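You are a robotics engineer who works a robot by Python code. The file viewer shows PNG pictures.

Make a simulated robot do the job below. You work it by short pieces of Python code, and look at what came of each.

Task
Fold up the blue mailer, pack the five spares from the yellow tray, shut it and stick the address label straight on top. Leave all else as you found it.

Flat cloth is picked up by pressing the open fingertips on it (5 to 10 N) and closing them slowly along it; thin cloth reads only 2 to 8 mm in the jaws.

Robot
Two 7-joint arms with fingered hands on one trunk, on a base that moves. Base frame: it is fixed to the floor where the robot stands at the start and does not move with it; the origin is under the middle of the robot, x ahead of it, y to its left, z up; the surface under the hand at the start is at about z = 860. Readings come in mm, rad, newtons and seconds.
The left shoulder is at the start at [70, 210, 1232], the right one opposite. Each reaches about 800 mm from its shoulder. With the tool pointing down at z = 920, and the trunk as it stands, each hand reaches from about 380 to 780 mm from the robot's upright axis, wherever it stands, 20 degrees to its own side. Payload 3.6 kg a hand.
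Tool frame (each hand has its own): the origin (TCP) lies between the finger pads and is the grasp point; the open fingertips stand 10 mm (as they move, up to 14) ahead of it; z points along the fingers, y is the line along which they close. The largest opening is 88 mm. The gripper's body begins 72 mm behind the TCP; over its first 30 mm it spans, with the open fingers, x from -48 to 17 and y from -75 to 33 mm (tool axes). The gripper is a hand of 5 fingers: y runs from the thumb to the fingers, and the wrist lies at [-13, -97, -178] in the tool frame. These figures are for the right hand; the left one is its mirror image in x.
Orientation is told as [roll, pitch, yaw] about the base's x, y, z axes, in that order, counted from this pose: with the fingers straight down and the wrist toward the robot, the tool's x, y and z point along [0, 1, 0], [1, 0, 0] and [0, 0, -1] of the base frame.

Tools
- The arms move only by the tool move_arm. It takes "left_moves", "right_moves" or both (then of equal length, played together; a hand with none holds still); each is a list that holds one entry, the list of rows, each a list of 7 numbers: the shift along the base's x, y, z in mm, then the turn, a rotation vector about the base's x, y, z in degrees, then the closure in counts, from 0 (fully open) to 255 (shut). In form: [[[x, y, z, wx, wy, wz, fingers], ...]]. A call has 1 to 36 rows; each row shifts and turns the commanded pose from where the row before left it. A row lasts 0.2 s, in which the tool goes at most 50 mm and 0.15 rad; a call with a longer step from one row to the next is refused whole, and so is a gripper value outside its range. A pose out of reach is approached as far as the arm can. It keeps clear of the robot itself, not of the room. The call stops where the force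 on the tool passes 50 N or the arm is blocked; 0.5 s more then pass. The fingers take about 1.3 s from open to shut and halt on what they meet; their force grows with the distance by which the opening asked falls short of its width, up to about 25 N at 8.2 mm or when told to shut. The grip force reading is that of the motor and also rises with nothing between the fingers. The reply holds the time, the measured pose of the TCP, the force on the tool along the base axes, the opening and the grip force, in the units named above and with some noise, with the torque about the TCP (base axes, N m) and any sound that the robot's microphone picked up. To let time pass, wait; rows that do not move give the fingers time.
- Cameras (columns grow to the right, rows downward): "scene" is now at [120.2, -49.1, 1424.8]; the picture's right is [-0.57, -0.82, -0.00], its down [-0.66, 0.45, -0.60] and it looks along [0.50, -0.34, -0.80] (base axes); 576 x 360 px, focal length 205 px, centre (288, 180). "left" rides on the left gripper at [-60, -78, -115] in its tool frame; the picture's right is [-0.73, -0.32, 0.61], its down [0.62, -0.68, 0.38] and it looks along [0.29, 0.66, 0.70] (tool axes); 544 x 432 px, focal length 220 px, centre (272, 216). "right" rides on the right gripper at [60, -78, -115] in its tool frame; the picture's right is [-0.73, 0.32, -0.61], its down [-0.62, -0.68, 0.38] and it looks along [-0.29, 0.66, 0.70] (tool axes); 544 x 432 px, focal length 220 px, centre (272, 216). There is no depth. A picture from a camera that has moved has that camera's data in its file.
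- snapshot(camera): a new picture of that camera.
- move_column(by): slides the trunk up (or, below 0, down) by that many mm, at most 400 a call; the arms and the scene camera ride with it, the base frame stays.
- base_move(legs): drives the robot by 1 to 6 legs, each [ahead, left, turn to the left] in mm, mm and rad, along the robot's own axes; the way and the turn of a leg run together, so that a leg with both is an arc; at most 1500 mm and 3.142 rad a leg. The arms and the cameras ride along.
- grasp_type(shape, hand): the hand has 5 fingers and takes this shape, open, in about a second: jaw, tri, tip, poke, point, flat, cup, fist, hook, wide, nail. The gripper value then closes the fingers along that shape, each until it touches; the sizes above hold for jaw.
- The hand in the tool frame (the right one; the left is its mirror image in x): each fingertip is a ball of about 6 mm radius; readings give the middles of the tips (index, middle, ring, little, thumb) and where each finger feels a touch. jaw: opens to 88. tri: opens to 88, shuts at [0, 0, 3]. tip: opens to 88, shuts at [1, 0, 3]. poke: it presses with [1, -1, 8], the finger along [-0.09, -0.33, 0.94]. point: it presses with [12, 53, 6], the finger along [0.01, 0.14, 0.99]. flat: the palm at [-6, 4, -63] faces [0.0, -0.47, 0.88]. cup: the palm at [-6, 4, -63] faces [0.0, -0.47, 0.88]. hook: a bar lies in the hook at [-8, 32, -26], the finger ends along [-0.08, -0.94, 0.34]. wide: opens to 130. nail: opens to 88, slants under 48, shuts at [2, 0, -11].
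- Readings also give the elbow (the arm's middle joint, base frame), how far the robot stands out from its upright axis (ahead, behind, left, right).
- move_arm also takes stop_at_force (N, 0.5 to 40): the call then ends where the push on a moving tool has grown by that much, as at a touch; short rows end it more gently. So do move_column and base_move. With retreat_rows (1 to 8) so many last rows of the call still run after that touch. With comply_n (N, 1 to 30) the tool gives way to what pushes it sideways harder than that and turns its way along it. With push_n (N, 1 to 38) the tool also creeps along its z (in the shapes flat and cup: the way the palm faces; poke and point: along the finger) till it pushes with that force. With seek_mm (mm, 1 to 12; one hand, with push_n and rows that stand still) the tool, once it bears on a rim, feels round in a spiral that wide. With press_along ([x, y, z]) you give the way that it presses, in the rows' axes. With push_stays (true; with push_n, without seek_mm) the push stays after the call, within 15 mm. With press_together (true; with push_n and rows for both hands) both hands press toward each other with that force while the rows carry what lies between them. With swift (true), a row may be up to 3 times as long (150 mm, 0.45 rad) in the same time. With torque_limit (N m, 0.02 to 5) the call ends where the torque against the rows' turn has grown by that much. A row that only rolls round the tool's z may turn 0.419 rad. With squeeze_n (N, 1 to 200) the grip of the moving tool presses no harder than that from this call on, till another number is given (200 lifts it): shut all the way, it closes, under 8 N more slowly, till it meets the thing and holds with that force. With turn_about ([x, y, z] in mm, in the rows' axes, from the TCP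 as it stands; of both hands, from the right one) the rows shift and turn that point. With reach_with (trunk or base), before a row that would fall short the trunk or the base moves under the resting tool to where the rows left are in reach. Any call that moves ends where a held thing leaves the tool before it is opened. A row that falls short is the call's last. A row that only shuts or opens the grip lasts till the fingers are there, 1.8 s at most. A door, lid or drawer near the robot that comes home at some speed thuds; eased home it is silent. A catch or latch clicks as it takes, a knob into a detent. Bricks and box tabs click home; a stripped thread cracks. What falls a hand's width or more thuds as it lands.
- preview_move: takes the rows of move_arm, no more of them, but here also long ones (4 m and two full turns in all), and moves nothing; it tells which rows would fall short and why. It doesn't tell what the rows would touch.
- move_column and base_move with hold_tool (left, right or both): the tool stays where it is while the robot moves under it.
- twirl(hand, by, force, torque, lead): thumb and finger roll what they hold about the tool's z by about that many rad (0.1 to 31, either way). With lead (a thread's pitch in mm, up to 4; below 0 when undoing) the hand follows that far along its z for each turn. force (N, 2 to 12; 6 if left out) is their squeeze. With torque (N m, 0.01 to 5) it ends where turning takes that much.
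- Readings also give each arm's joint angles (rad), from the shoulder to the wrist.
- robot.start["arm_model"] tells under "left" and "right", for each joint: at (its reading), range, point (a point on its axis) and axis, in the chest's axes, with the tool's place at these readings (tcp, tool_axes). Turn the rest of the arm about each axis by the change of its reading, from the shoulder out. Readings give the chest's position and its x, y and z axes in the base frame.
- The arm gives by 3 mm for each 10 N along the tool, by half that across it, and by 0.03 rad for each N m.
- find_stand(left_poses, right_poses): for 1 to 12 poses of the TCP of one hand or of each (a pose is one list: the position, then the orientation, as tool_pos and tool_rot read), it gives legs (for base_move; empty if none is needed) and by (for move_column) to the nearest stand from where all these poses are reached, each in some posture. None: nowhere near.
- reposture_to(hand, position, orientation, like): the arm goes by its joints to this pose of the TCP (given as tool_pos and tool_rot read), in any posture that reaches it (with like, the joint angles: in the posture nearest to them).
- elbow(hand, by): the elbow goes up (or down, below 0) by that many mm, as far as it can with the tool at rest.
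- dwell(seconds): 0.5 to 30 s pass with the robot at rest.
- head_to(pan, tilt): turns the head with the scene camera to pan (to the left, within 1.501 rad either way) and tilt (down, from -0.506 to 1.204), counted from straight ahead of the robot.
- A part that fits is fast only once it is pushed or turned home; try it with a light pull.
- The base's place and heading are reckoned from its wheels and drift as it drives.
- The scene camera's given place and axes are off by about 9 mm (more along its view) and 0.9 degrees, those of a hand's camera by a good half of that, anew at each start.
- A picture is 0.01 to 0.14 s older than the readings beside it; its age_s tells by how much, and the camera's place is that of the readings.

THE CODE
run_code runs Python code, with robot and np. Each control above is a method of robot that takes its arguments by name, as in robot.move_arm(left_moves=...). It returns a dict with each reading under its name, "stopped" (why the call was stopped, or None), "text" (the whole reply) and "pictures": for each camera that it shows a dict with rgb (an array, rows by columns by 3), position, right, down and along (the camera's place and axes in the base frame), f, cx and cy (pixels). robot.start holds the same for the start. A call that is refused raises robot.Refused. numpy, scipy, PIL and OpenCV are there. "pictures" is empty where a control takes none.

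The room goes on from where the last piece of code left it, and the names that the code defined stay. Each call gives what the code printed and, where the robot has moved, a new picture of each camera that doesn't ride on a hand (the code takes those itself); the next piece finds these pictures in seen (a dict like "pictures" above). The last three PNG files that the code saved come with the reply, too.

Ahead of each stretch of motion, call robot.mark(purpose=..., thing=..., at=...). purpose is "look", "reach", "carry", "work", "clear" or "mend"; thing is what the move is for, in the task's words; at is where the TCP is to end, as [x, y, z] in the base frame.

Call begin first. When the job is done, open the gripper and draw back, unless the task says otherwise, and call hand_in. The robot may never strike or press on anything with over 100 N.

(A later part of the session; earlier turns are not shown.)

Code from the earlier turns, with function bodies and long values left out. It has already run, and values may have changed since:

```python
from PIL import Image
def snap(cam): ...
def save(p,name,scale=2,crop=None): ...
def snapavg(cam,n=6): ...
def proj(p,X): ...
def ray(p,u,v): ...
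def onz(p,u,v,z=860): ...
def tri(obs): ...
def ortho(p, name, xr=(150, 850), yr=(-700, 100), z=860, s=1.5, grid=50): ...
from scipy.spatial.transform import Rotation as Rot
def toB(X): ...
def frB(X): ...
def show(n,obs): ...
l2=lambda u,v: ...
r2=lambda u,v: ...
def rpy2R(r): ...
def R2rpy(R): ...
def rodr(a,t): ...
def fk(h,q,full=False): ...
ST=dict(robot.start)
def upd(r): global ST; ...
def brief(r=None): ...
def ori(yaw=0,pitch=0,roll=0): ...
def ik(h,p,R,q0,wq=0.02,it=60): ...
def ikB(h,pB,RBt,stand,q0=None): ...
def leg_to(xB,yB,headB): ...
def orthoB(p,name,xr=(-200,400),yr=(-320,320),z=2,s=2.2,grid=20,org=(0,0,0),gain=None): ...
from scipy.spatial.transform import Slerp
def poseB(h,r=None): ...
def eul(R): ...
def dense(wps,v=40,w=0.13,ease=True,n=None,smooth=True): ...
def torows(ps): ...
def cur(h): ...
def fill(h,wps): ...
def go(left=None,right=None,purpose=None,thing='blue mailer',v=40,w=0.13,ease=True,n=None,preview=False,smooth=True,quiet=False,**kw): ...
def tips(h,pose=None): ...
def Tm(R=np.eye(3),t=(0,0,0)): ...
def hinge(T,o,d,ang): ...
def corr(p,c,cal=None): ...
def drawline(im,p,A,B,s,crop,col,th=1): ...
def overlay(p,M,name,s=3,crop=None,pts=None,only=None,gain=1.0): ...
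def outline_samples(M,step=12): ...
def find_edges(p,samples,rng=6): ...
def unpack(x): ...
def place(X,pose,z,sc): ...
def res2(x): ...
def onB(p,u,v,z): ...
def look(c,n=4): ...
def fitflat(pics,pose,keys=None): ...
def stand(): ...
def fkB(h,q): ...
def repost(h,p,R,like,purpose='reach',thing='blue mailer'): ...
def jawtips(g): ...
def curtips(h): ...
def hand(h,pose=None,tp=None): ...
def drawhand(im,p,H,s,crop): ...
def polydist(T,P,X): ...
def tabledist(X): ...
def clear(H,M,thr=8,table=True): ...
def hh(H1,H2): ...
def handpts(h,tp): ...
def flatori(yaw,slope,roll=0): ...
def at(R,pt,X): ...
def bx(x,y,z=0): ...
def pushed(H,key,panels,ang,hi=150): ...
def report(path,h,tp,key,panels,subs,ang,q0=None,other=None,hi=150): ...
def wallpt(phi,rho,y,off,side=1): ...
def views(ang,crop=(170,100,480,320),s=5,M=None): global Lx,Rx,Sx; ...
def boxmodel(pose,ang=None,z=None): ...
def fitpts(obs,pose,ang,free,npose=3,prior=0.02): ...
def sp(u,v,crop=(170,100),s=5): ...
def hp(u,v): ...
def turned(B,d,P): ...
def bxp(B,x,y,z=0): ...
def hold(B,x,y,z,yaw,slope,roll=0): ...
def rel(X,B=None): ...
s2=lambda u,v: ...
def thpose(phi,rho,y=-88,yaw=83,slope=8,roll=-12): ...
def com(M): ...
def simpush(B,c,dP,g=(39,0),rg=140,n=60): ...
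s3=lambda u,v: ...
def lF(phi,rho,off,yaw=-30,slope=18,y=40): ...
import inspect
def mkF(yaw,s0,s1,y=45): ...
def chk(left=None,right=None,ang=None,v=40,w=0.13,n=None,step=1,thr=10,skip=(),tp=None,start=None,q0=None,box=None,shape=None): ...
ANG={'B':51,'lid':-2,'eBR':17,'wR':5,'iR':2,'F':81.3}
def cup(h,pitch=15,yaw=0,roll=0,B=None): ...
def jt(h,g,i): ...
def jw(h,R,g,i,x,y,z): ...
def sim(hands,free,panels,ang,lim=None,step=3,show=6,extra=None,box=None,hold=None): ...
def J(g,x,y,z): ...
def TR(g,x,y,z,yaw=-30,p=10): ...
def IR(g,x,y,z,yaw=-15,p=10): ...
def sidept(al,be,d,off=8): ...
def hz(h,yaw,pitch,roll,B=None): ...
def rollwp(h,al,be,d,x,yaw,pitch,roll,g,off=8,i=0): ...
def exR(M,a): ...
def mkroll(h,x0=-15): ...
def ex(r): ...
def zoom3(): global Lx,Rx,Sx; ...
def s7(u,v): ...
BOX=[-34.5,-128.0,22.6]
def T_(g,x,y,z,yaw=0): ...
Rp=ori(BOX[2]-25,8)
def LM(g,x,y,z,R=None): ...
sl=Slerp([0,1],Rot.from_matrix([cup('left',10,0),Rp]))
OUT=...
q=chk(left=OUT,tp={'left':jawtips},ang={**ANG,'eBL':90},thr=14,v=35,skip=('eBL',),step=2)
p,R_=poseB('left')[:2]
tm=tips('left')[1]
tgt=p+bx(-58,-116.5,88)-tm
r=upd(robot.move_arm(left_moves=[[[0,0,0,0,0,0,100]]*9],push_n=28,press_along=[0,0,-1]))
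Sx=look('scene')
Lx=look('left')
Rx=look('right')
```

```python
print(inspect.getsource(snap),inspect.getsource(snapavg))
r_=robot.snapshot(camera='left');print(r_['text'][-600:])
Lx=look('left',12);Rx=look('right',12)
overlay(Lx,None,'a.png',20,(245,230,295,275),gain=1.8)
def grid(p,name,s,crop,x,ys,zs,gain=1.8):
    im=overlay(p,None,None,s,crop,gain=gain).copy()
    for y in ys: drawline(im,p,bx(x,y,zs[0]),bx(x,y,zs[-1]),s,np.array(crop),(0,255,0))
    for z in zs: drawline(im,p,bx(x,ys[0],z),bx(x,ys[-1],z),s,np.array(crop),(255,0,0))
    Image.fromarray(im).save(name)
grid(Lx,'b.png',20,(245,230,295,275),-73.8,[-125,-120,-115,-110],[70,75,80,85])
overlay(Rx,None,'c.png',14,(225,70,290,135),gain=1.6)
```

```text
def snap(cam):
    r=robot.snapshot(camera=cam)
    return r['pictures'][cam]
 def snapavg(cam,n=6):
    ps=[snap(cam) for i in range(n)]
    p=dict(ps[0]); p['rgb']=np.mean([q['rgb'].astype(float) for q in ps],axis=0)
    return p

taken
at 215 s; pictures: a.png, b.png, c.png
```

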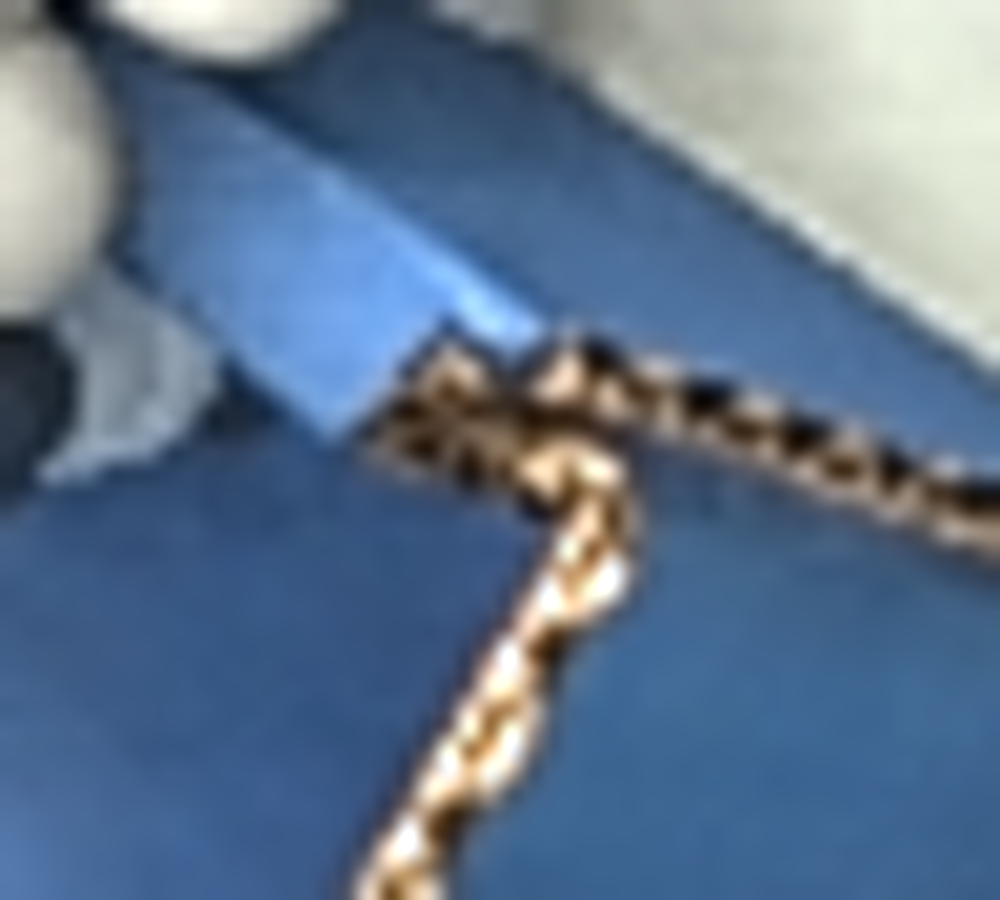

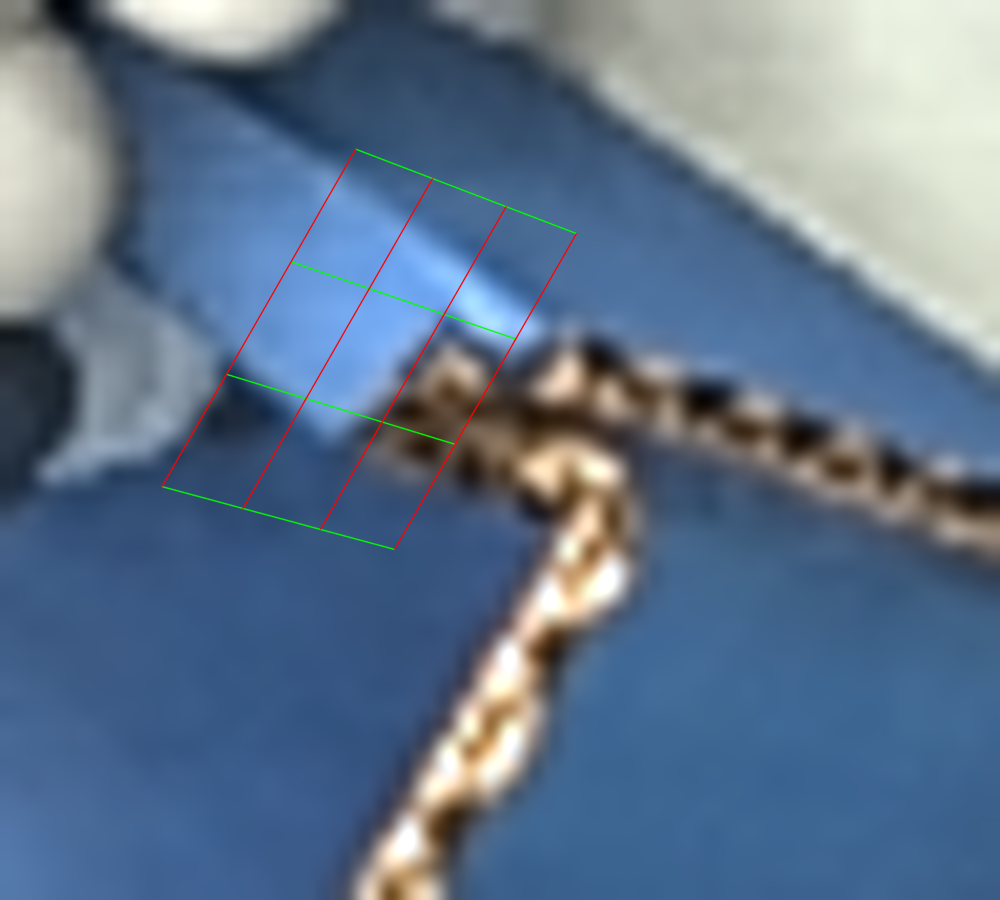

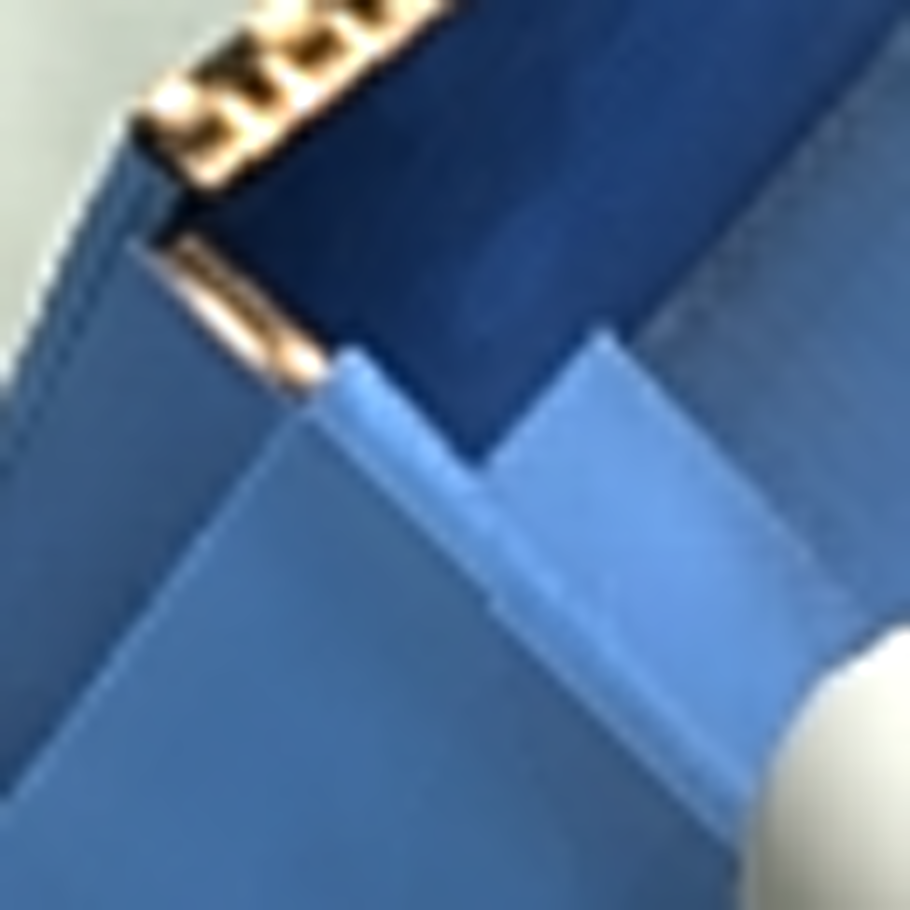

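```python
p,R_=poseB('left')[:2];tm=tips('left')[1]
axy=(bx(0,1,0)-bx(0,0,0))
Rn=Rot.from_rotvec(axy*np.radians(-31)).as_matrix()
for g in(100,185):
    w=jw('left',Rn@R_,g,1,-58,-116,83);H=hand('left',w,jawtips(g))
    print(g,rel(w[0]+np.array([w[1]@jt('left',g,i) for i in range(5)])).round(0).tolist(),clear(H,boxmodel(BOX,ANG),6),hh(H,hand('right')),ikB('left',w[0],w[1],stand())[1:])
```

```text
100 [[-64.0, -129.0, 80.0], [-58.0, -116.0, 83.0], [-54.0, -103.0, 89.0], [-56.0, -92.0, 104.0], [-116.0, -97.0, 57.0]] {'eFR': ('middle', 4), 'R': ('index', 2), 'sR': ('middle', -2), 'iR': ('middle', 0)} (27, 'ring', 'palm') (np.float64(0.011307283637103581), np.float64(5.8890558548468274e-05), np.float64(0.0))
185 [[-63.0, -129.0, 80.0], [-58.0, -116.0, 83.0], [-54.0, -103.0, 89.0], [-54.0, -93.0, 103.0], [-92.0, -109.0, 67.0]] {'F': ('thumb', 0), 'eFR': ('middle', 4), 'R': ('index', 2), 'sR': ('middle', -2), 'iR': ('middle', 0)} (24, 'middle', 'palm') (np.float64(1.0092068375455019e-11), np.float64(1.09223855129075e-13), np.float64(0.01619094400655774))
at 215 s; pictures: none, as the robot has not moved
```

```python
for yaw,pit,rol in((-35,-26,0),(-45,-26,0),(-40,-24,-8),(-50,-28,-6)):
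    Rq=ori(BOX[2]+yaw,pit,rol)
    for g in(100,170):
        w=jw('left',Rq,g,1,-59,-116,83);H=hand('left',w,jawtips(g));q=ikB('left',w[0],w[1],stand())
        print(yaw,pit,rol,g,rel(w[0]+np.array([w[1]@jt('left',g,i) for i in range(5)])).round(0).tolist(),clear(H,boxmodel(BOX,ANG),3),hh(H,hand('right')),round(q[3],2))
```

```text
-35 -26 0 100 [[-68.0, -127.0, 83.0], [-59.0, -116.0, 83.0], [-52.0, -104.0, 86.0], [-50.0, -89.0, 98.0], [-113.0, -89.0, 55.0]] {'R': ('middle', 2), 'sR': ('middle', -2), 'iR': ('middle', 0)} (24, 'ring', 'palm') 0.28
-35 -26 0 170 [[-67.0, -127.0, 83.0], [-59.0, -116.0, 83.0], [-52.0, -104.0, 86.0], [-48.0, -90.0, 97.0], [-95.0, -102.0, 65.0]] {'R': ('middle', 2), 'sR': ('middle', -2), 'iR': ('middle', 0)} (24, 'ring', 'palm') 0.28
-45 -26 0 100 [[-69.0, -125.0, 83.0], [-59.0, -116.0, 83.0], [-50.0, -105.0, 86.0], [-45.0, -91.0, 98.0], [-108.0, -80.0, 55.0]] {'R': ('index', 2), 'sR': ('middle', -2), 'iR': ('middle', 0)} (21, 'ring', 'palm') 0.41
-45 -26 0 170 [[-69.0, -126.0, 83.0], [-59.0, -116.0, 83.0], [-50.0, -105.0, 86.0], [-44.0, -93.0, 97.0], [-92.0, -95.0, 65.0]] {'F': ('thumb', 1), 'R': ('index', 2), 'sR': ('middle', -2), 'iR': ('middle', 0)} (21, 'ring', 'palm') 0.42
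-40 -24 -8 100 [[-69.0, -126.0, 85.0], [-59.0, -116.0, 83.0], [-50.0, -105.0, 84.0], [-45.0, -90.0, 94.0], [-111.0, -83.0, 58.0]] {'R': ('middle', 2), 'sR': ('middle', -2), 'iR': ('middle', 0)} (21, 'ring', 'palm') 0.44
-40 -24 -8 170 [[-69.0, -126.0, 85.0], [-59.0, -116.0, 83.0], [-50.0, -105.0, 84.0], [-43.0, -91.0, 93.0], [-95.0, -98.0, 68.0]] {'F': ('thumb', 3), 'R': ('middle', 2), 'sR': ('middle', -2), 'iR': ('middle', 0)} (21, 'ring', 'palm') 0.45
-50 -28 -6 100 [[-71.0, -124.0, 85.0], [-59.0, -116.0, 83.0], [-49.0, -106.0, 84.0], [-41.0, -92.0, 95.0], [-104.0, -76.0, 54.0]] {'R': ('index', 2), 'sR': ('middle', -2), 'iR': ('middle', 0)} (20, 'ring', 'palm') 0.56
-50 -28 -6 170 [[-70.0, -124.0, 84.0], [-59.0, -116.0, 83.0], [-49.0, -106.0, 84.0], [-41.0, -94.0, 94.0], [-90.0, -93.0, 65.0]] {'F': ('thumb', -1), 'R': ('index', 2), 'sR': ('middle', -2), 'iR': ('middle', 0)} (20, 'ring', 'palm') 0.54
at 215 s; pictures: none, as the robot has not moved
```

```python
p,R_=poseB('left')[:2];tl=np.array(ST['left_fingertips'][1]);tm=p+R_@tl
Rq=ori(BOX[2]-35,-26);sl=Slerp([0,1],Rot.from_matrix([R_,Rq]))
P=[(*at(sl(t).as_matrix(),tl,tm),100) for t in(0.33,0.66,1)]
r=go(left=P,purpose='work',w=0.1,push_n=14,press_along=[0,0,-1])
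print(rel(tips('left')).round(0))
p,R_=poseB('left')[:2]
r=go(left=[(p+R_@[0,16,0],R_,195),(p+R_@[0,19,0],R_,225)],purpose='work',n=8,ease=False,push_n=24,press_along=[0,0,-1])
print(rel(tips('left')).round(0))
def zoom4():
    global Sx,Lx,Rx
    Sx=look('scene');Lx=look('left');Rx=look('right')
    overlay(Sx,None,'a.png',6,(200,130,400,250),gain=1.3);overlay(Lx,None,'b.png',6,(190,160,350,320),gain=1.5);overlay(Rx,None,'c.png',4,(150,20,400,270),gain=1.3)
zoom4()
```

```text
t 217.6 stopped None
left B [ -76.5 -258.9   70.6] rot [ 0.001 -0.427 -0.438] F [2.  1.  9.6] gap 55.4 gf 0.1 q [ 1.43 -0.08 -2.03  1.62  0.2  -1.15  1.86]
right B [   3.1 -242.    12.4] rot [-0.012  0.005  1.71 ] F [-0.3 -0.3 11.8] gap 11.0 gf 15.3 q [ 1.1   0.6  -1.29  1.    1.9  -1.24 -1.49]
 err left [-4.9  0.5 -5. ] [ 0.4  1.5 -0.4]
['left_touch: [-, [12.7, 38.6, 8.9], -, -, -]', 'right_still pressing with: 12', 'right_touch: [[5.7, 7.5, 4.7], [-8.8, 5.7, 2.7], [-22.9, 5.8, 0.7], -, [1.0, -3.6, 0.9]]', "left joints allow a turn about the tool's z of: [2.443, -0.698]"]
[[ -67. -128.   78.]
 [ -54. -119.   80.]
 [ -51. -104.   81.]
 [ -46.  -92.   90.]
 [-113.  -88.   51.]]
t 219.8 stopped None
left B [ -60.9 -265.3   73.1] rot [-0.002 -0.424 -0.438] F [-7.7  0.2 13.4] gap 33.3 gf 9.8 q [ 1.42 -0.1  -2.01  1.54  0.22 -1.1   1.82]
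right B [   3.  -242.3   12.4] rot [-1.20e-02 -1.00e-03  1.71e+00] F [ 5.3 -0.3 11.6] gap 11.0 gf 15.1 q [ 1.09  0.6  -1.29  1.    1.9  -1.24 -1.5 ]
 err left [-1.3 -2.5 -5.4] [-0.1  0.2 -0.1]
['left_touch: [[-1.3, 13.1, 3.0], [13.1, 27.7, 8.4], -, -, [1.5, -13.4, 2.7]]', 'right_still pressing with: 12', 'right_touch: [[6.3, 7.0, 4.5], [-8.2, 6.8, 4.4], [-23.6, 5.5, 0.4], -, [-0.4, -4.3, 1.5]]', "left joints allow a turn about the tool's z of: [2.269, -0.698]"]
[[ -67. -130.   75.]
 [ -50. -125.   80.]
 [ -50. -108.   77.]
 [ -44.  -97.   87.]
 [ -91. -109.   61.]]
at 220 s; pictures: scene, a.png, b.png, c.png
```

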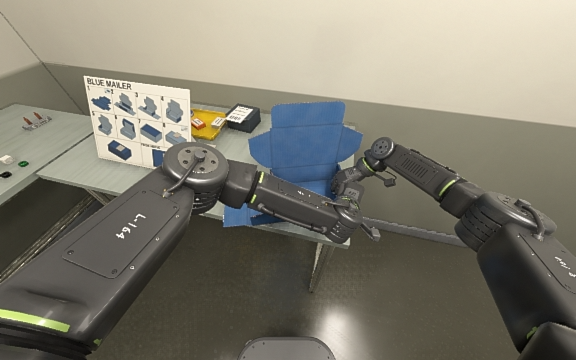

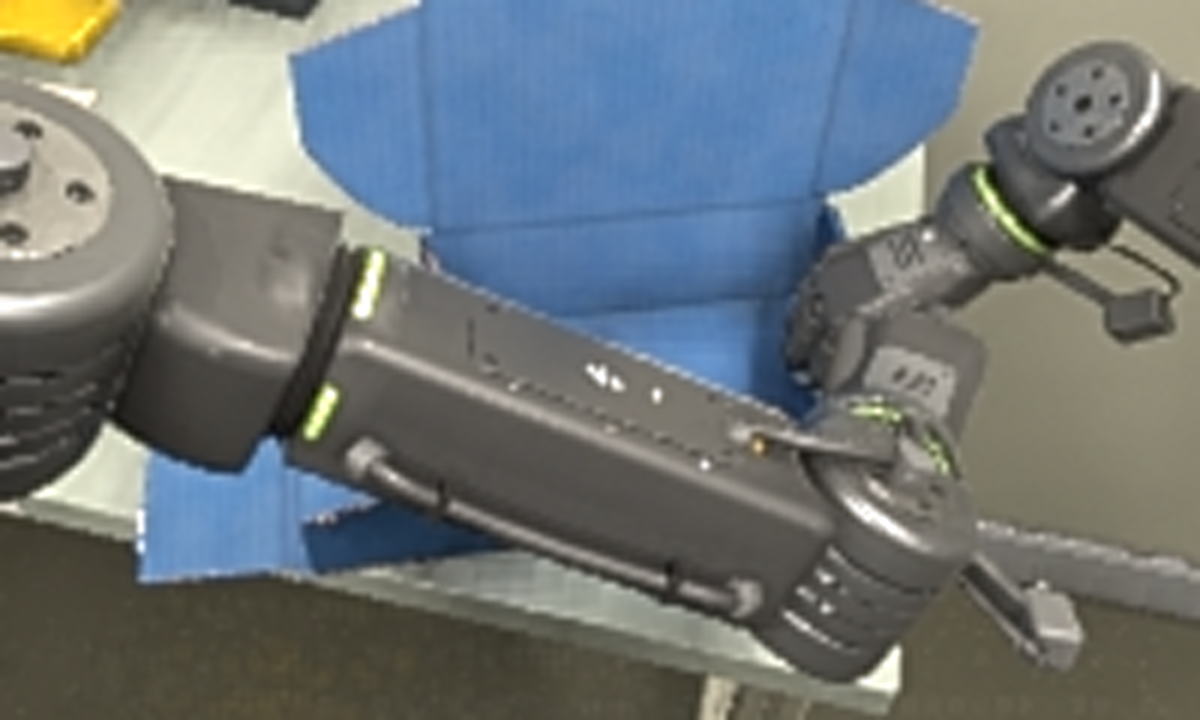

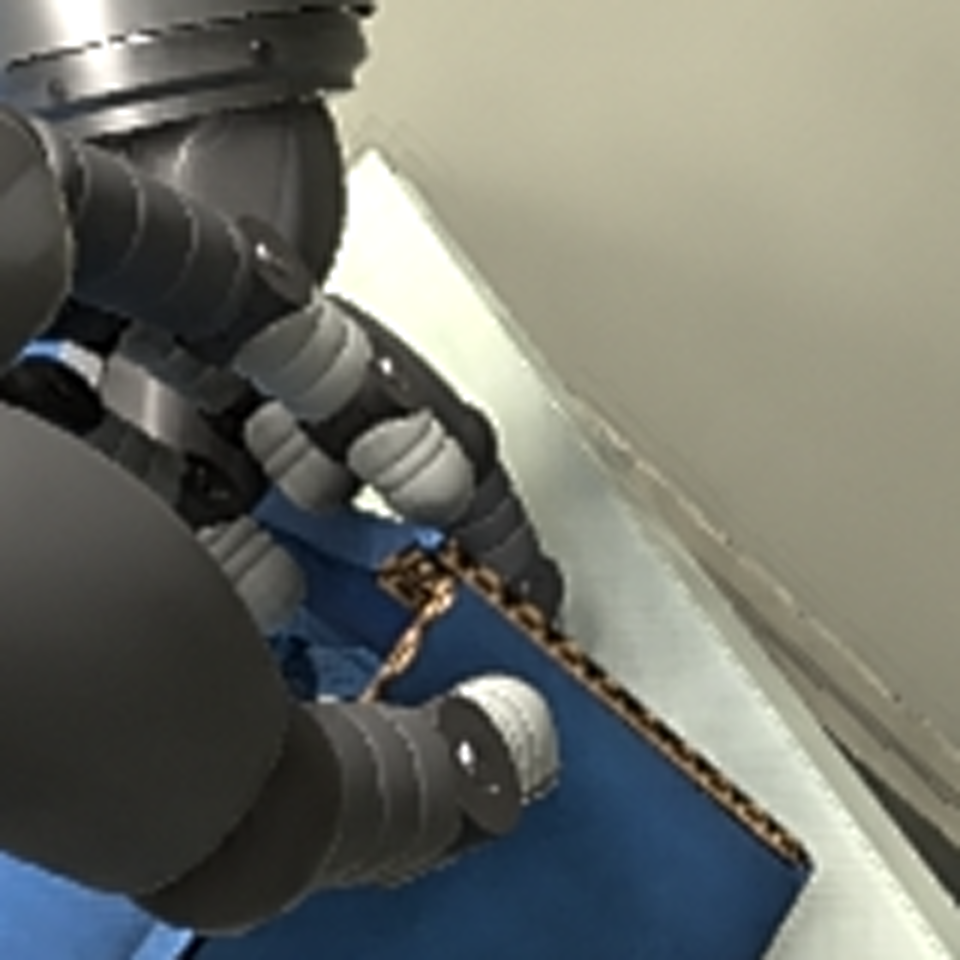

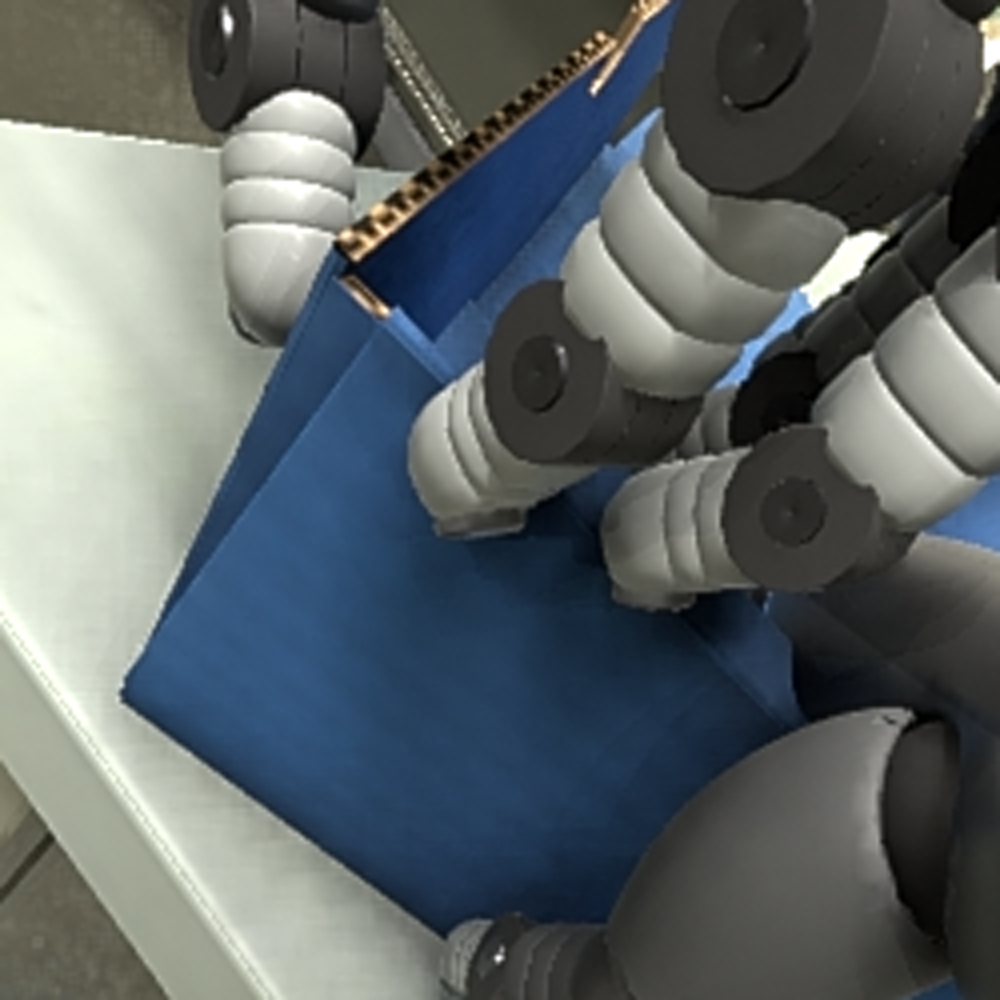

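```python
robot.mark(purpose='work',thing='blue mailer',at=[float(x) for x in frB(poseB('right')[0])])
r=upd(robot.move_arm(right_moves=[[[0,0,0,0,0,0,255]]*6],squeeze_n=4,push_n=16,press_along=[0,0,-1],push_stays=True));brief(r);ex(r)
print(rel(tips('left')).round(0),rel(tips('right')).round(0))
zoom4()
```

```text
t 221.5 stopped None
left B [ -60.  -265.8   73.2] rot [ 0.004 -0.43  -0.437] F [-2.5 -2.2 14.2] gap 23.7 gf 21.6 q [ 1.42 -0.1  -2.01  1.54  0.22 -1.1   1.82]
right B [   2.6 -241.6   12.4] rot [-0.011  0.002  1.707] F [-0.5  1.8 16.5] gap 11.2 gf 4.2 q [ 1.1   0.6  -1.29  0.99  1.9  -1.24 -1.5 ]
['left_mean force: [-2.91, -0.33, 14.23]', 'left_touch: [[-1.9, 7.2, 0.6], [12.6, 26.4, 8.6], -, -, [2.4, -6.7, 6.3]]', 'right_mean force: [0.47, 0.6, 15.48]', 'right_still pressing with: 16', 'right_touch: [[6.4, 6.9, 5.5], [-5.7, 10.4, 9.2], [-22.3, 4.7, 0.6], -, [-0.3, -4.7, 3.0]]', "right joints allow a turn about the tool's z of: [1.047, -0.349]"]
[[ -71. -127.   73.]
 [ -49. -124.   80.]
 [ -53. -106.   75.]
 [ -48.  -95.   85.]
 [ -83. -114.   66.]] [[ -12. -112.    7.]
 [  -0. -107.    7.]
 [  13. -110.    9.]
 [  27. -108.   20.]
 [ -10. -128.    7.]]
at 222 s; pictures: scene, a.png, b.png, c.png
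```

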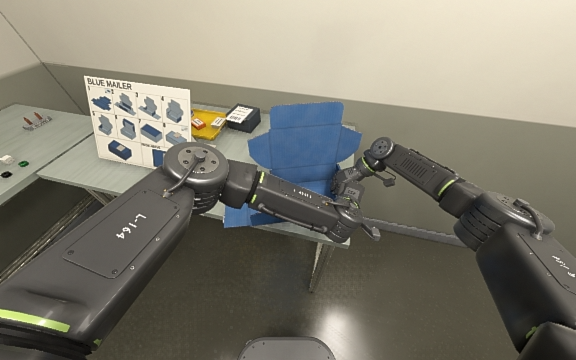

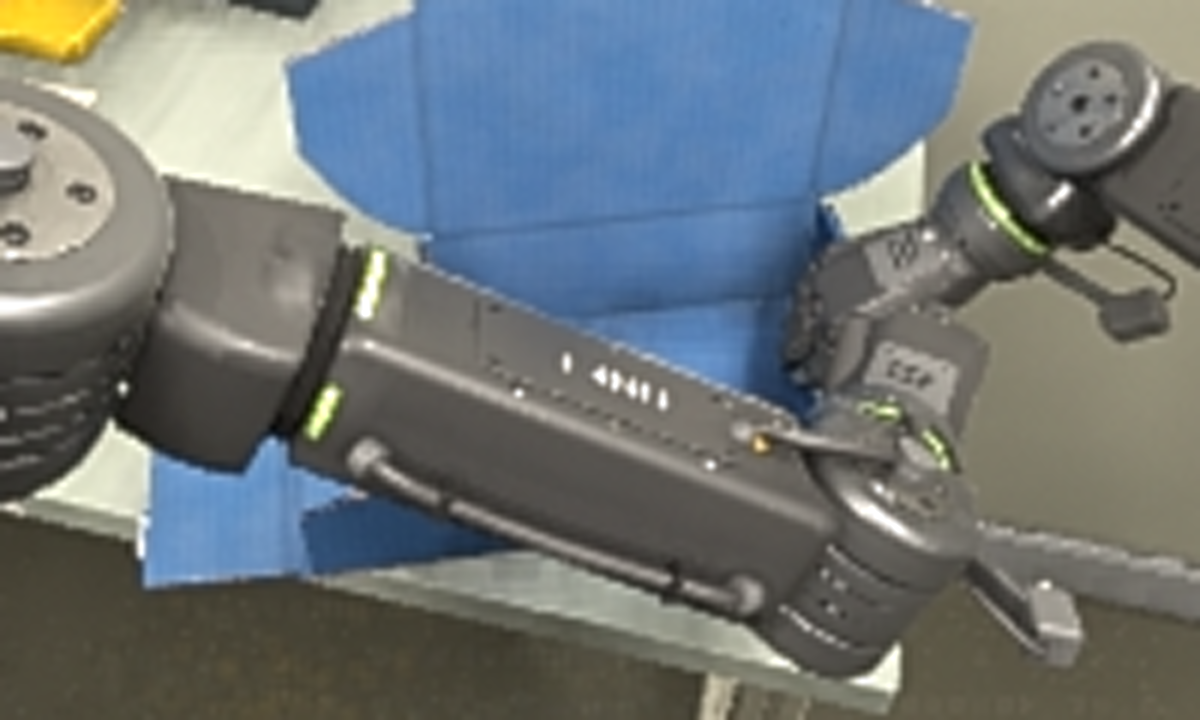

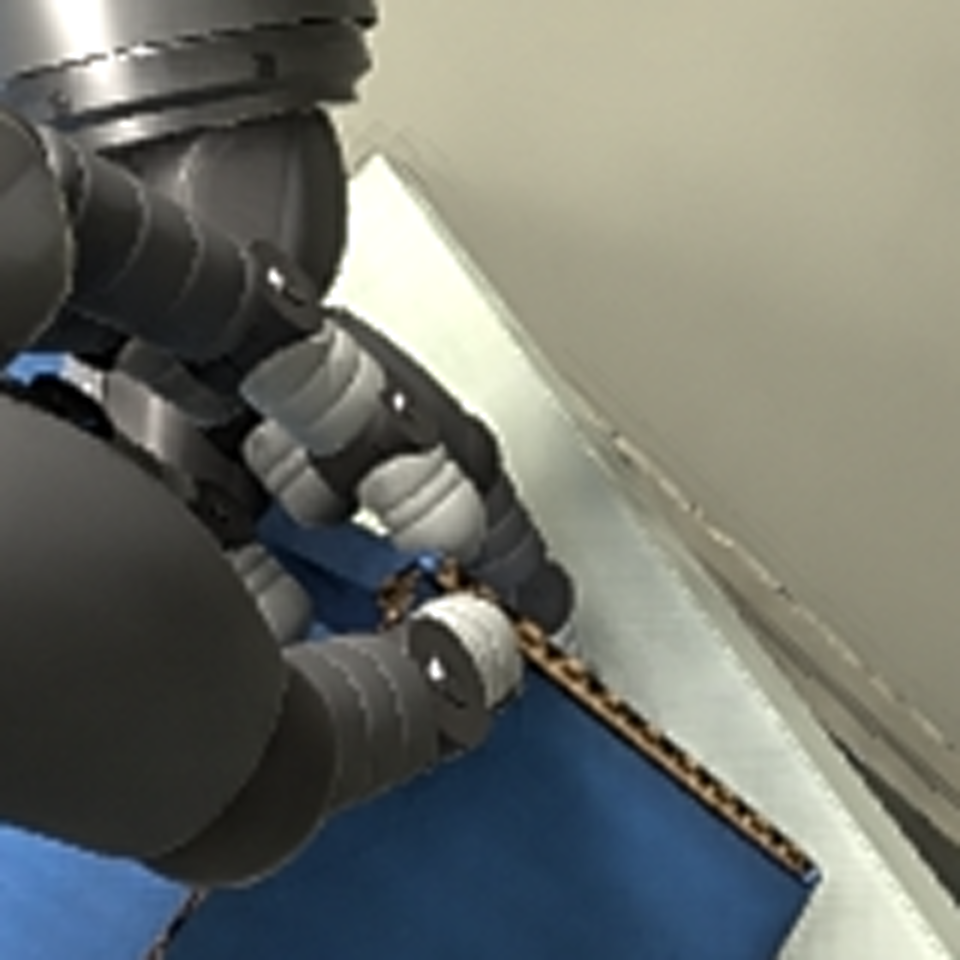

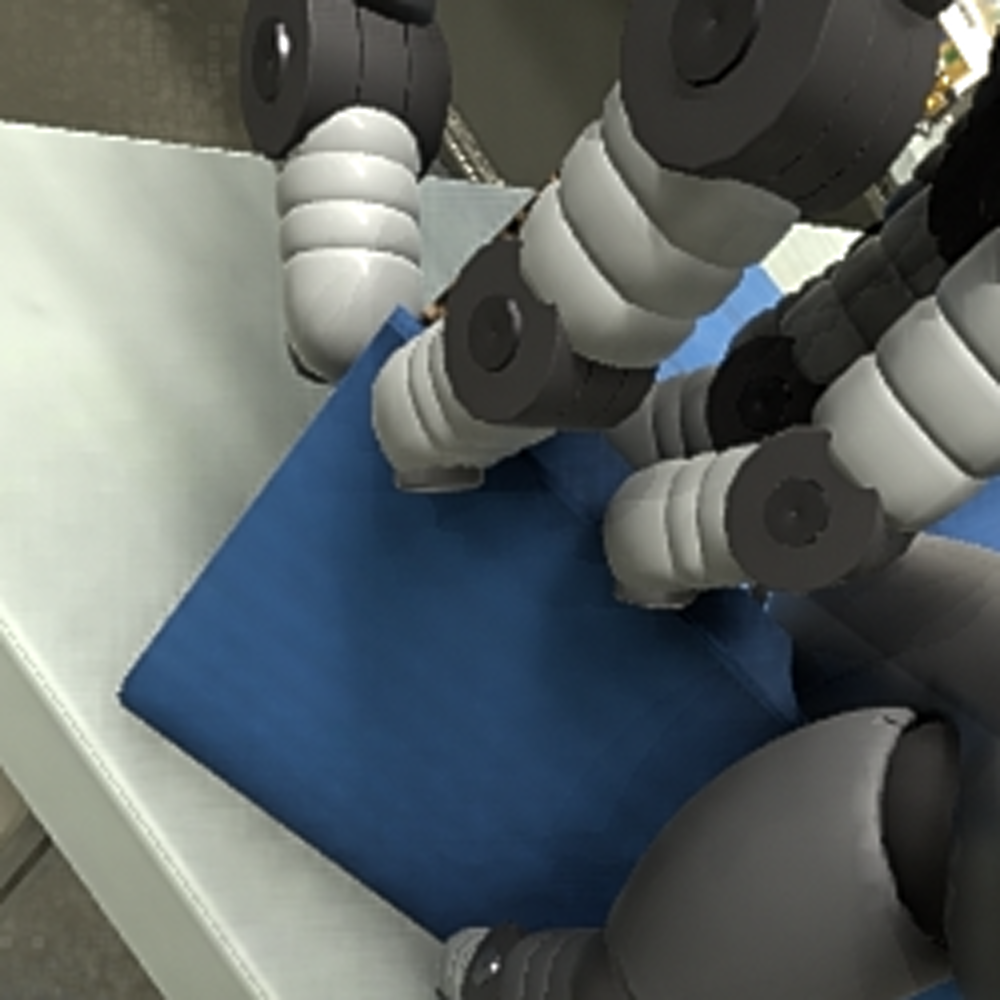

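```python
r=upd(robot.move_arm(right_moves=[[[0,0,0,0,0,0,255]]*7],squeeze_n=200,push_n=16,press_along=[0,0,-1],push_stays=True));brief(r);ex(r)
print(rel(tips('left')).round(0),rel(tips('right')).round(0))
Lx=look('left',10);Rx=look('right',6);Sx=look('scene',6)
overlay(Lx,None,'a.png',16,(225,225,290,285),gain=1.8);overlay(Rx,None,'b.png',2);overlay(Sx,boxmodel(BOX,{**ANG,'F':90}),'c.png',7,(210,90,380,240))
```

```text
t 223.1 stopped None
left B [ -60.6 -267.5   74.3] rot [ 0.004 -0.431 -0.437] F [-3.4 -3.2 15.2] gap 20.9 gf 21.8 q [ 1.42 -0.1  -2.01  1.54  0.22 -1.1   1.82]
right B [ 2.000e-01 -2.422e+02  1.170e+01] rot [-0.011  0.005  1.711] F [-1.8 -0.4 15.8] gap 9.5 gf 24.8 q [ 1.1   0.59 -1.29  0.99  1.9  -1.24 -1.5 ]
['left_mean force: [-3.91, -1.5, 14.64]', 'left_touch: [[-2.7, 4.3, 0.7], [12.3, 25.1, 9.6], -, -, [2.4, -5.5, 7.0]]', 'right_mean force: [-0.36, 0.32, 15.66]', 'right_still pressing with: 16', 'right_touch: [[1.7, 4.8, 4.2], [-8.7, 6.0, 0.5], [-23.0, 5.7, -0.5], -, [-0.7, -3.9, 1.8]]', "right joints allow a turn about the tool's z of: [1.047, -0.349]"]
[[ -75. -128.   72.]
 [ -52. -125.   80.]
 [ -55. -107.   77.]
 [ -50.  -95.   86.]
 [ -83. -116.   68.]] [[ -14. -111.    6.]
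 [  -1. -110.    8.]
 [  11. -110.    8.]
 [  25. -108.   20.]
 [ -12. -126.    7.]]
at 223 s; pictures: scene, a.png, b.png, c.png
```

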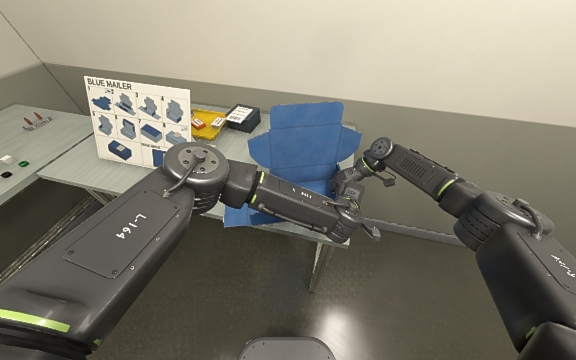

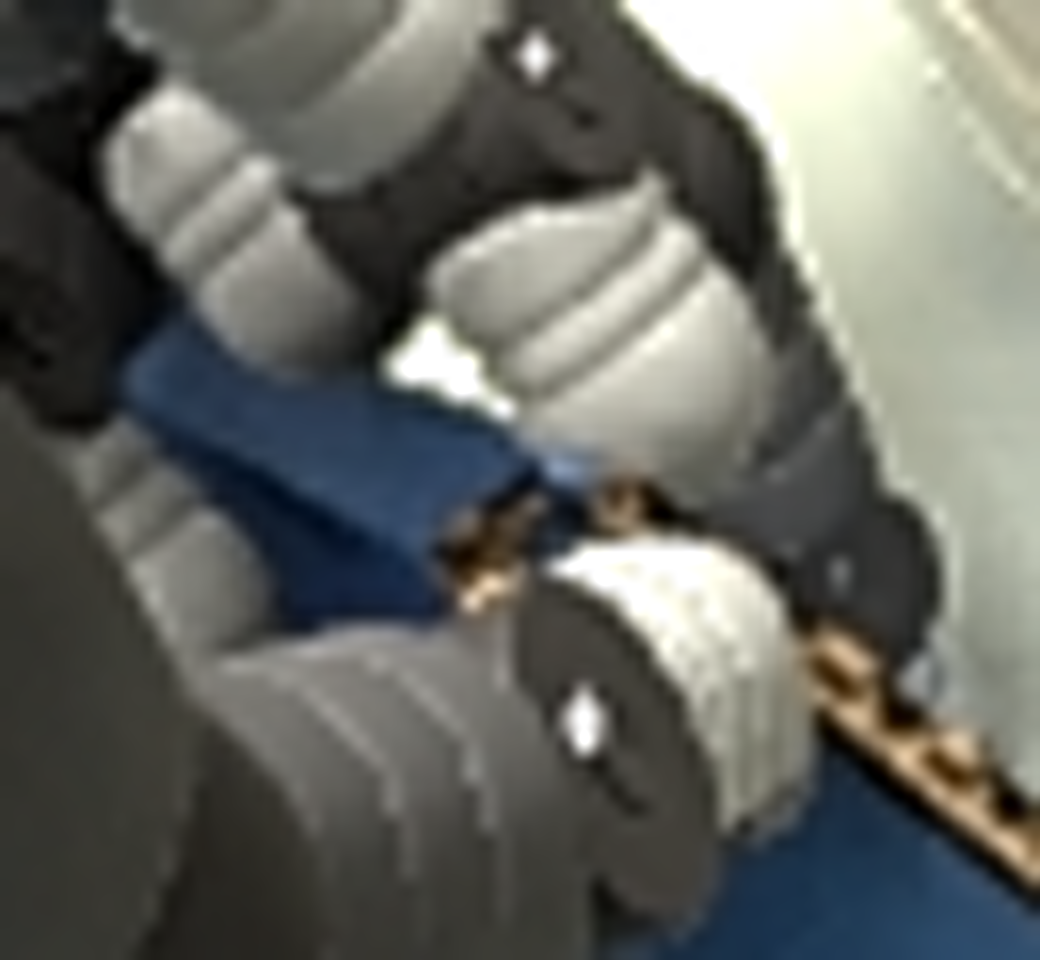

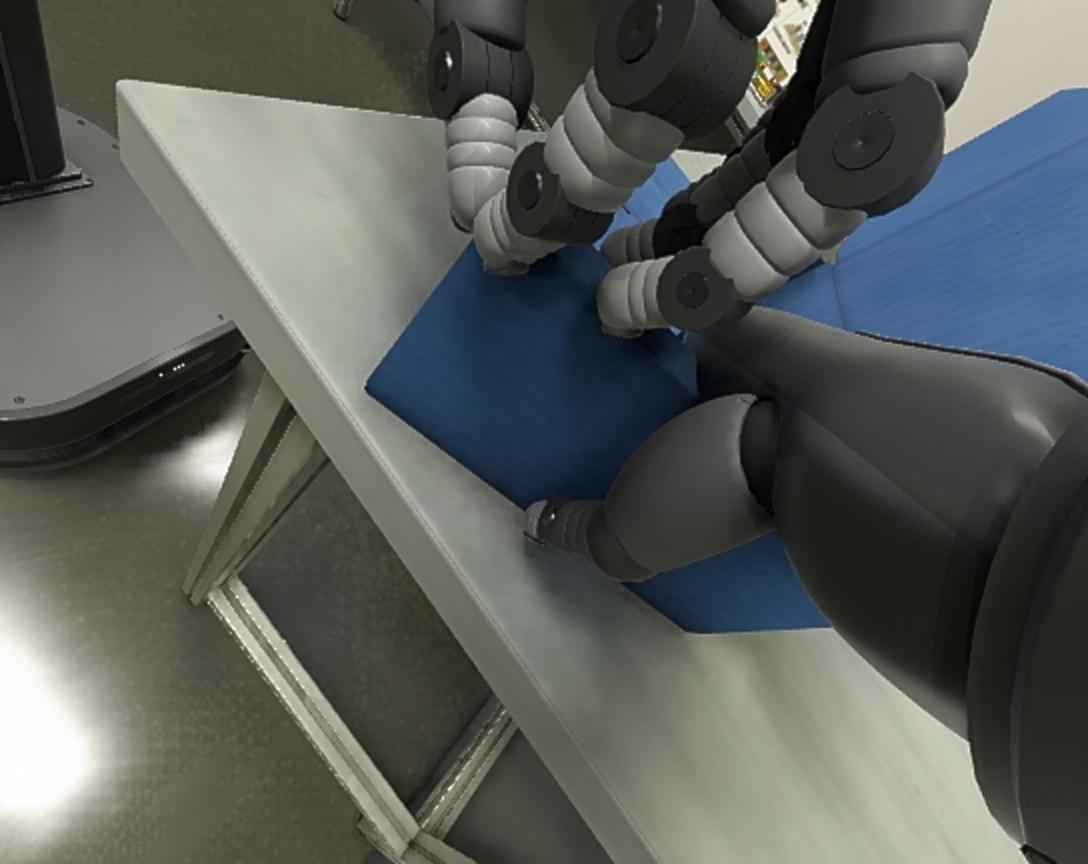

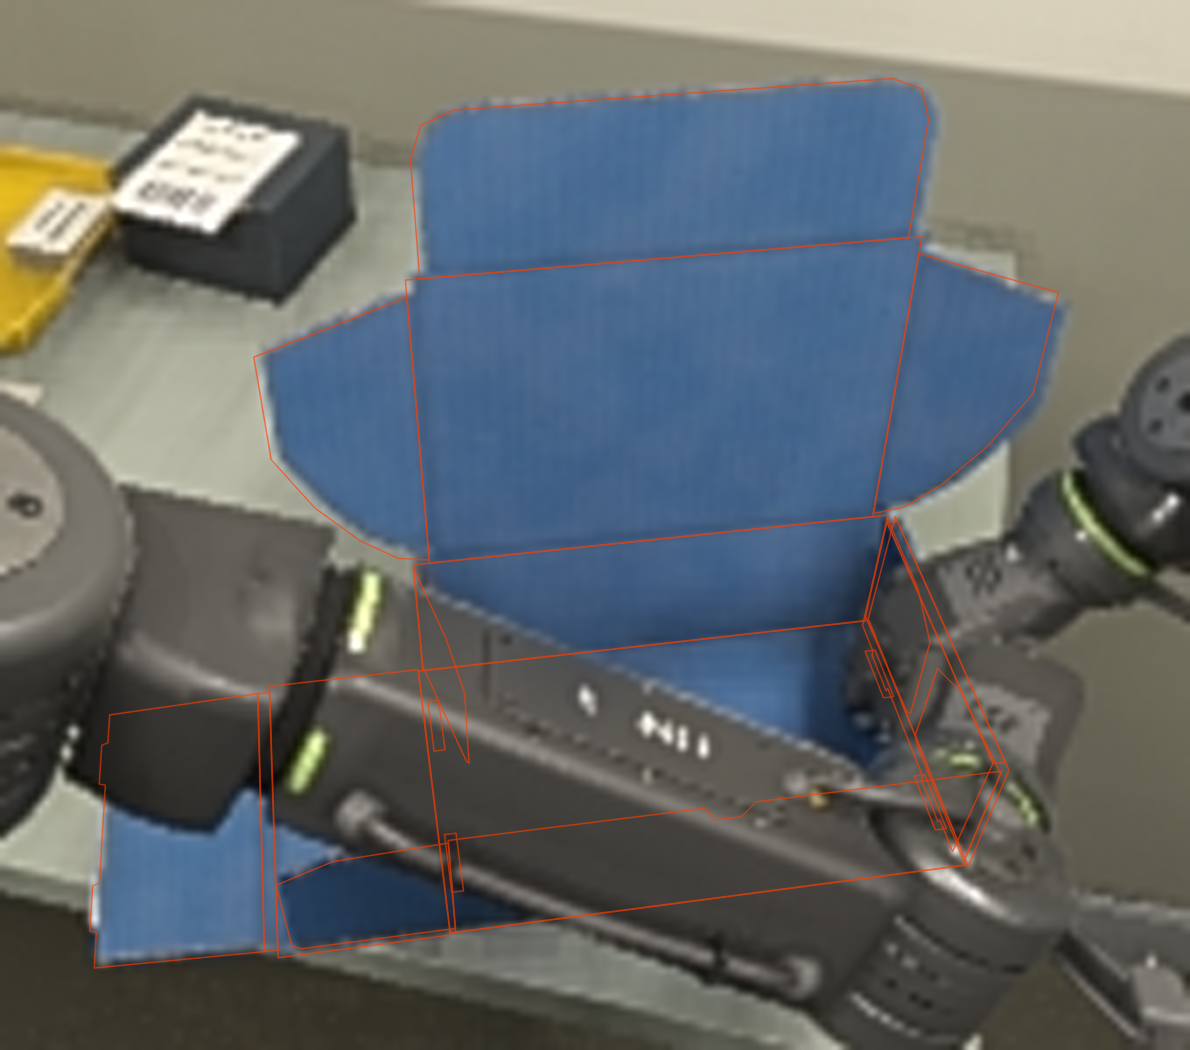

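```python
ANG['F']=90
p,R_=poseB('left')[:2];Rp=ori(BOX[2]-30,2)
r=go(left=[(p+[0,0,9]+bx(-8,4,0)-bx(0,0,0),R_,130),LM(110,-57,-114.5,98,Rp)],purpose='work',v=15,w=0.12)
p,R_=poseB('left')[:2];tm=tips('left')[1];print(rel(tips('left')).round(0))
r=go(left=[(p+bx(-57,-115,87)-tm,R_,110)],purpose='work',v=14,quiet=True)
r=upd(robot.move_arm(left_moves=[[[0,0,0,0,0,0,110]]*10],push_n=32,press_along=[0,0,-1]));brief(r);ex(r)
print(rel(tips('left')).round(0))
Lx=look('left',10);Rx=look('right',6);Sx=look('scene',6)
overlay(Lx,None,'a.png',14,(225,210,300,285),gain=1.8);overlay(Rx,None,'b.png',4,(150,20,400,270),gain=1.3);grid(Lx,'c.png',14,(225,210,300,285),-73.8,[-125,-120,-115,-110],[70,75,80,85])
```

```text
t 226.1 stopped None
left B [ -72.7 -256.5   96.7] rot [-0.009  0.051 -0.341] F [-0.7  0.2  0. ] gap 48.9 gf 0.1 q [ 1.35 -0.1  -1.61  1.39  0.8  -1.28  1.24]
right B [   2.9 -241.6   11.4] rot [-0.011  0.003  1.711] F [-2.9  0.6 15.8] gap 9.5 gf 25.3 q [ 1.1   0.61 -1.29  1.02  1.9  -1.24 -1.48]
 err left [ 2.2  4.1 -9.2] [-0.4  1.   0.2]
['right_still pressing with: 16', 'right_touch: [[3.1, 6.4, 3.9], [-8.2, 6.2, 0.8], [-23.0, 5.5, 0.0], -, [-1.6, -4.4, 1.1]]', "left joints allow a turn about the tool's z of: [1.745, -0.698]"]
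[[ -61. -123.   88.]
 [ -54. -112.   88.]
 [ -46.  -99.   92.]
 [ -39.  -90.  101.]
 [-112.  -89.   92.]]
t 229.1 stopped None
left B [ -71.5 -261.1   87.1] rot [-0.002  0.012 -0.343] F [ 2.7  1.  34.7] gap 48.1 gf 0.1 q [ 1.32 -0.12 -1.63  1.37  0.74 -1.26  1.27]
right B [   2.5 -241.8   11.3] rot [-0.009  0.005  1.71 ] F [ 1.9 -0.4 15.9] gap 9.5 gf 24.8 q [ 1.1   0.6  -1.29  0.99  1.9  -1.25 -1.49]
['left_mean force: [2.77, -0.17, 22.37]', 'left_touch: [-, [10.4, 27.1, 9.4], -, -, -]', 'right_mean force: [0.45, -0.12, 15.37]', 'right_still pressing with: 16', 'right_touch: [[3.9, 6.8, 5.2], [-9.1, 5.9, 1.3], [-23.2, 5.7, -0.2], -, [-0.3, -4.1, 0.8]]', "left joints allow a turn about the tool's z of: [1.745, -0.524]"]
[[ -61. -128.   80.]
 [ -55. -114.   81.]
 [ -47. -104.   83.]
 [ -40.  -95.   93.]
 [-113.  -94.   81.]]
at 229 s; pictures: scene, a.png, b.png, c.png
```

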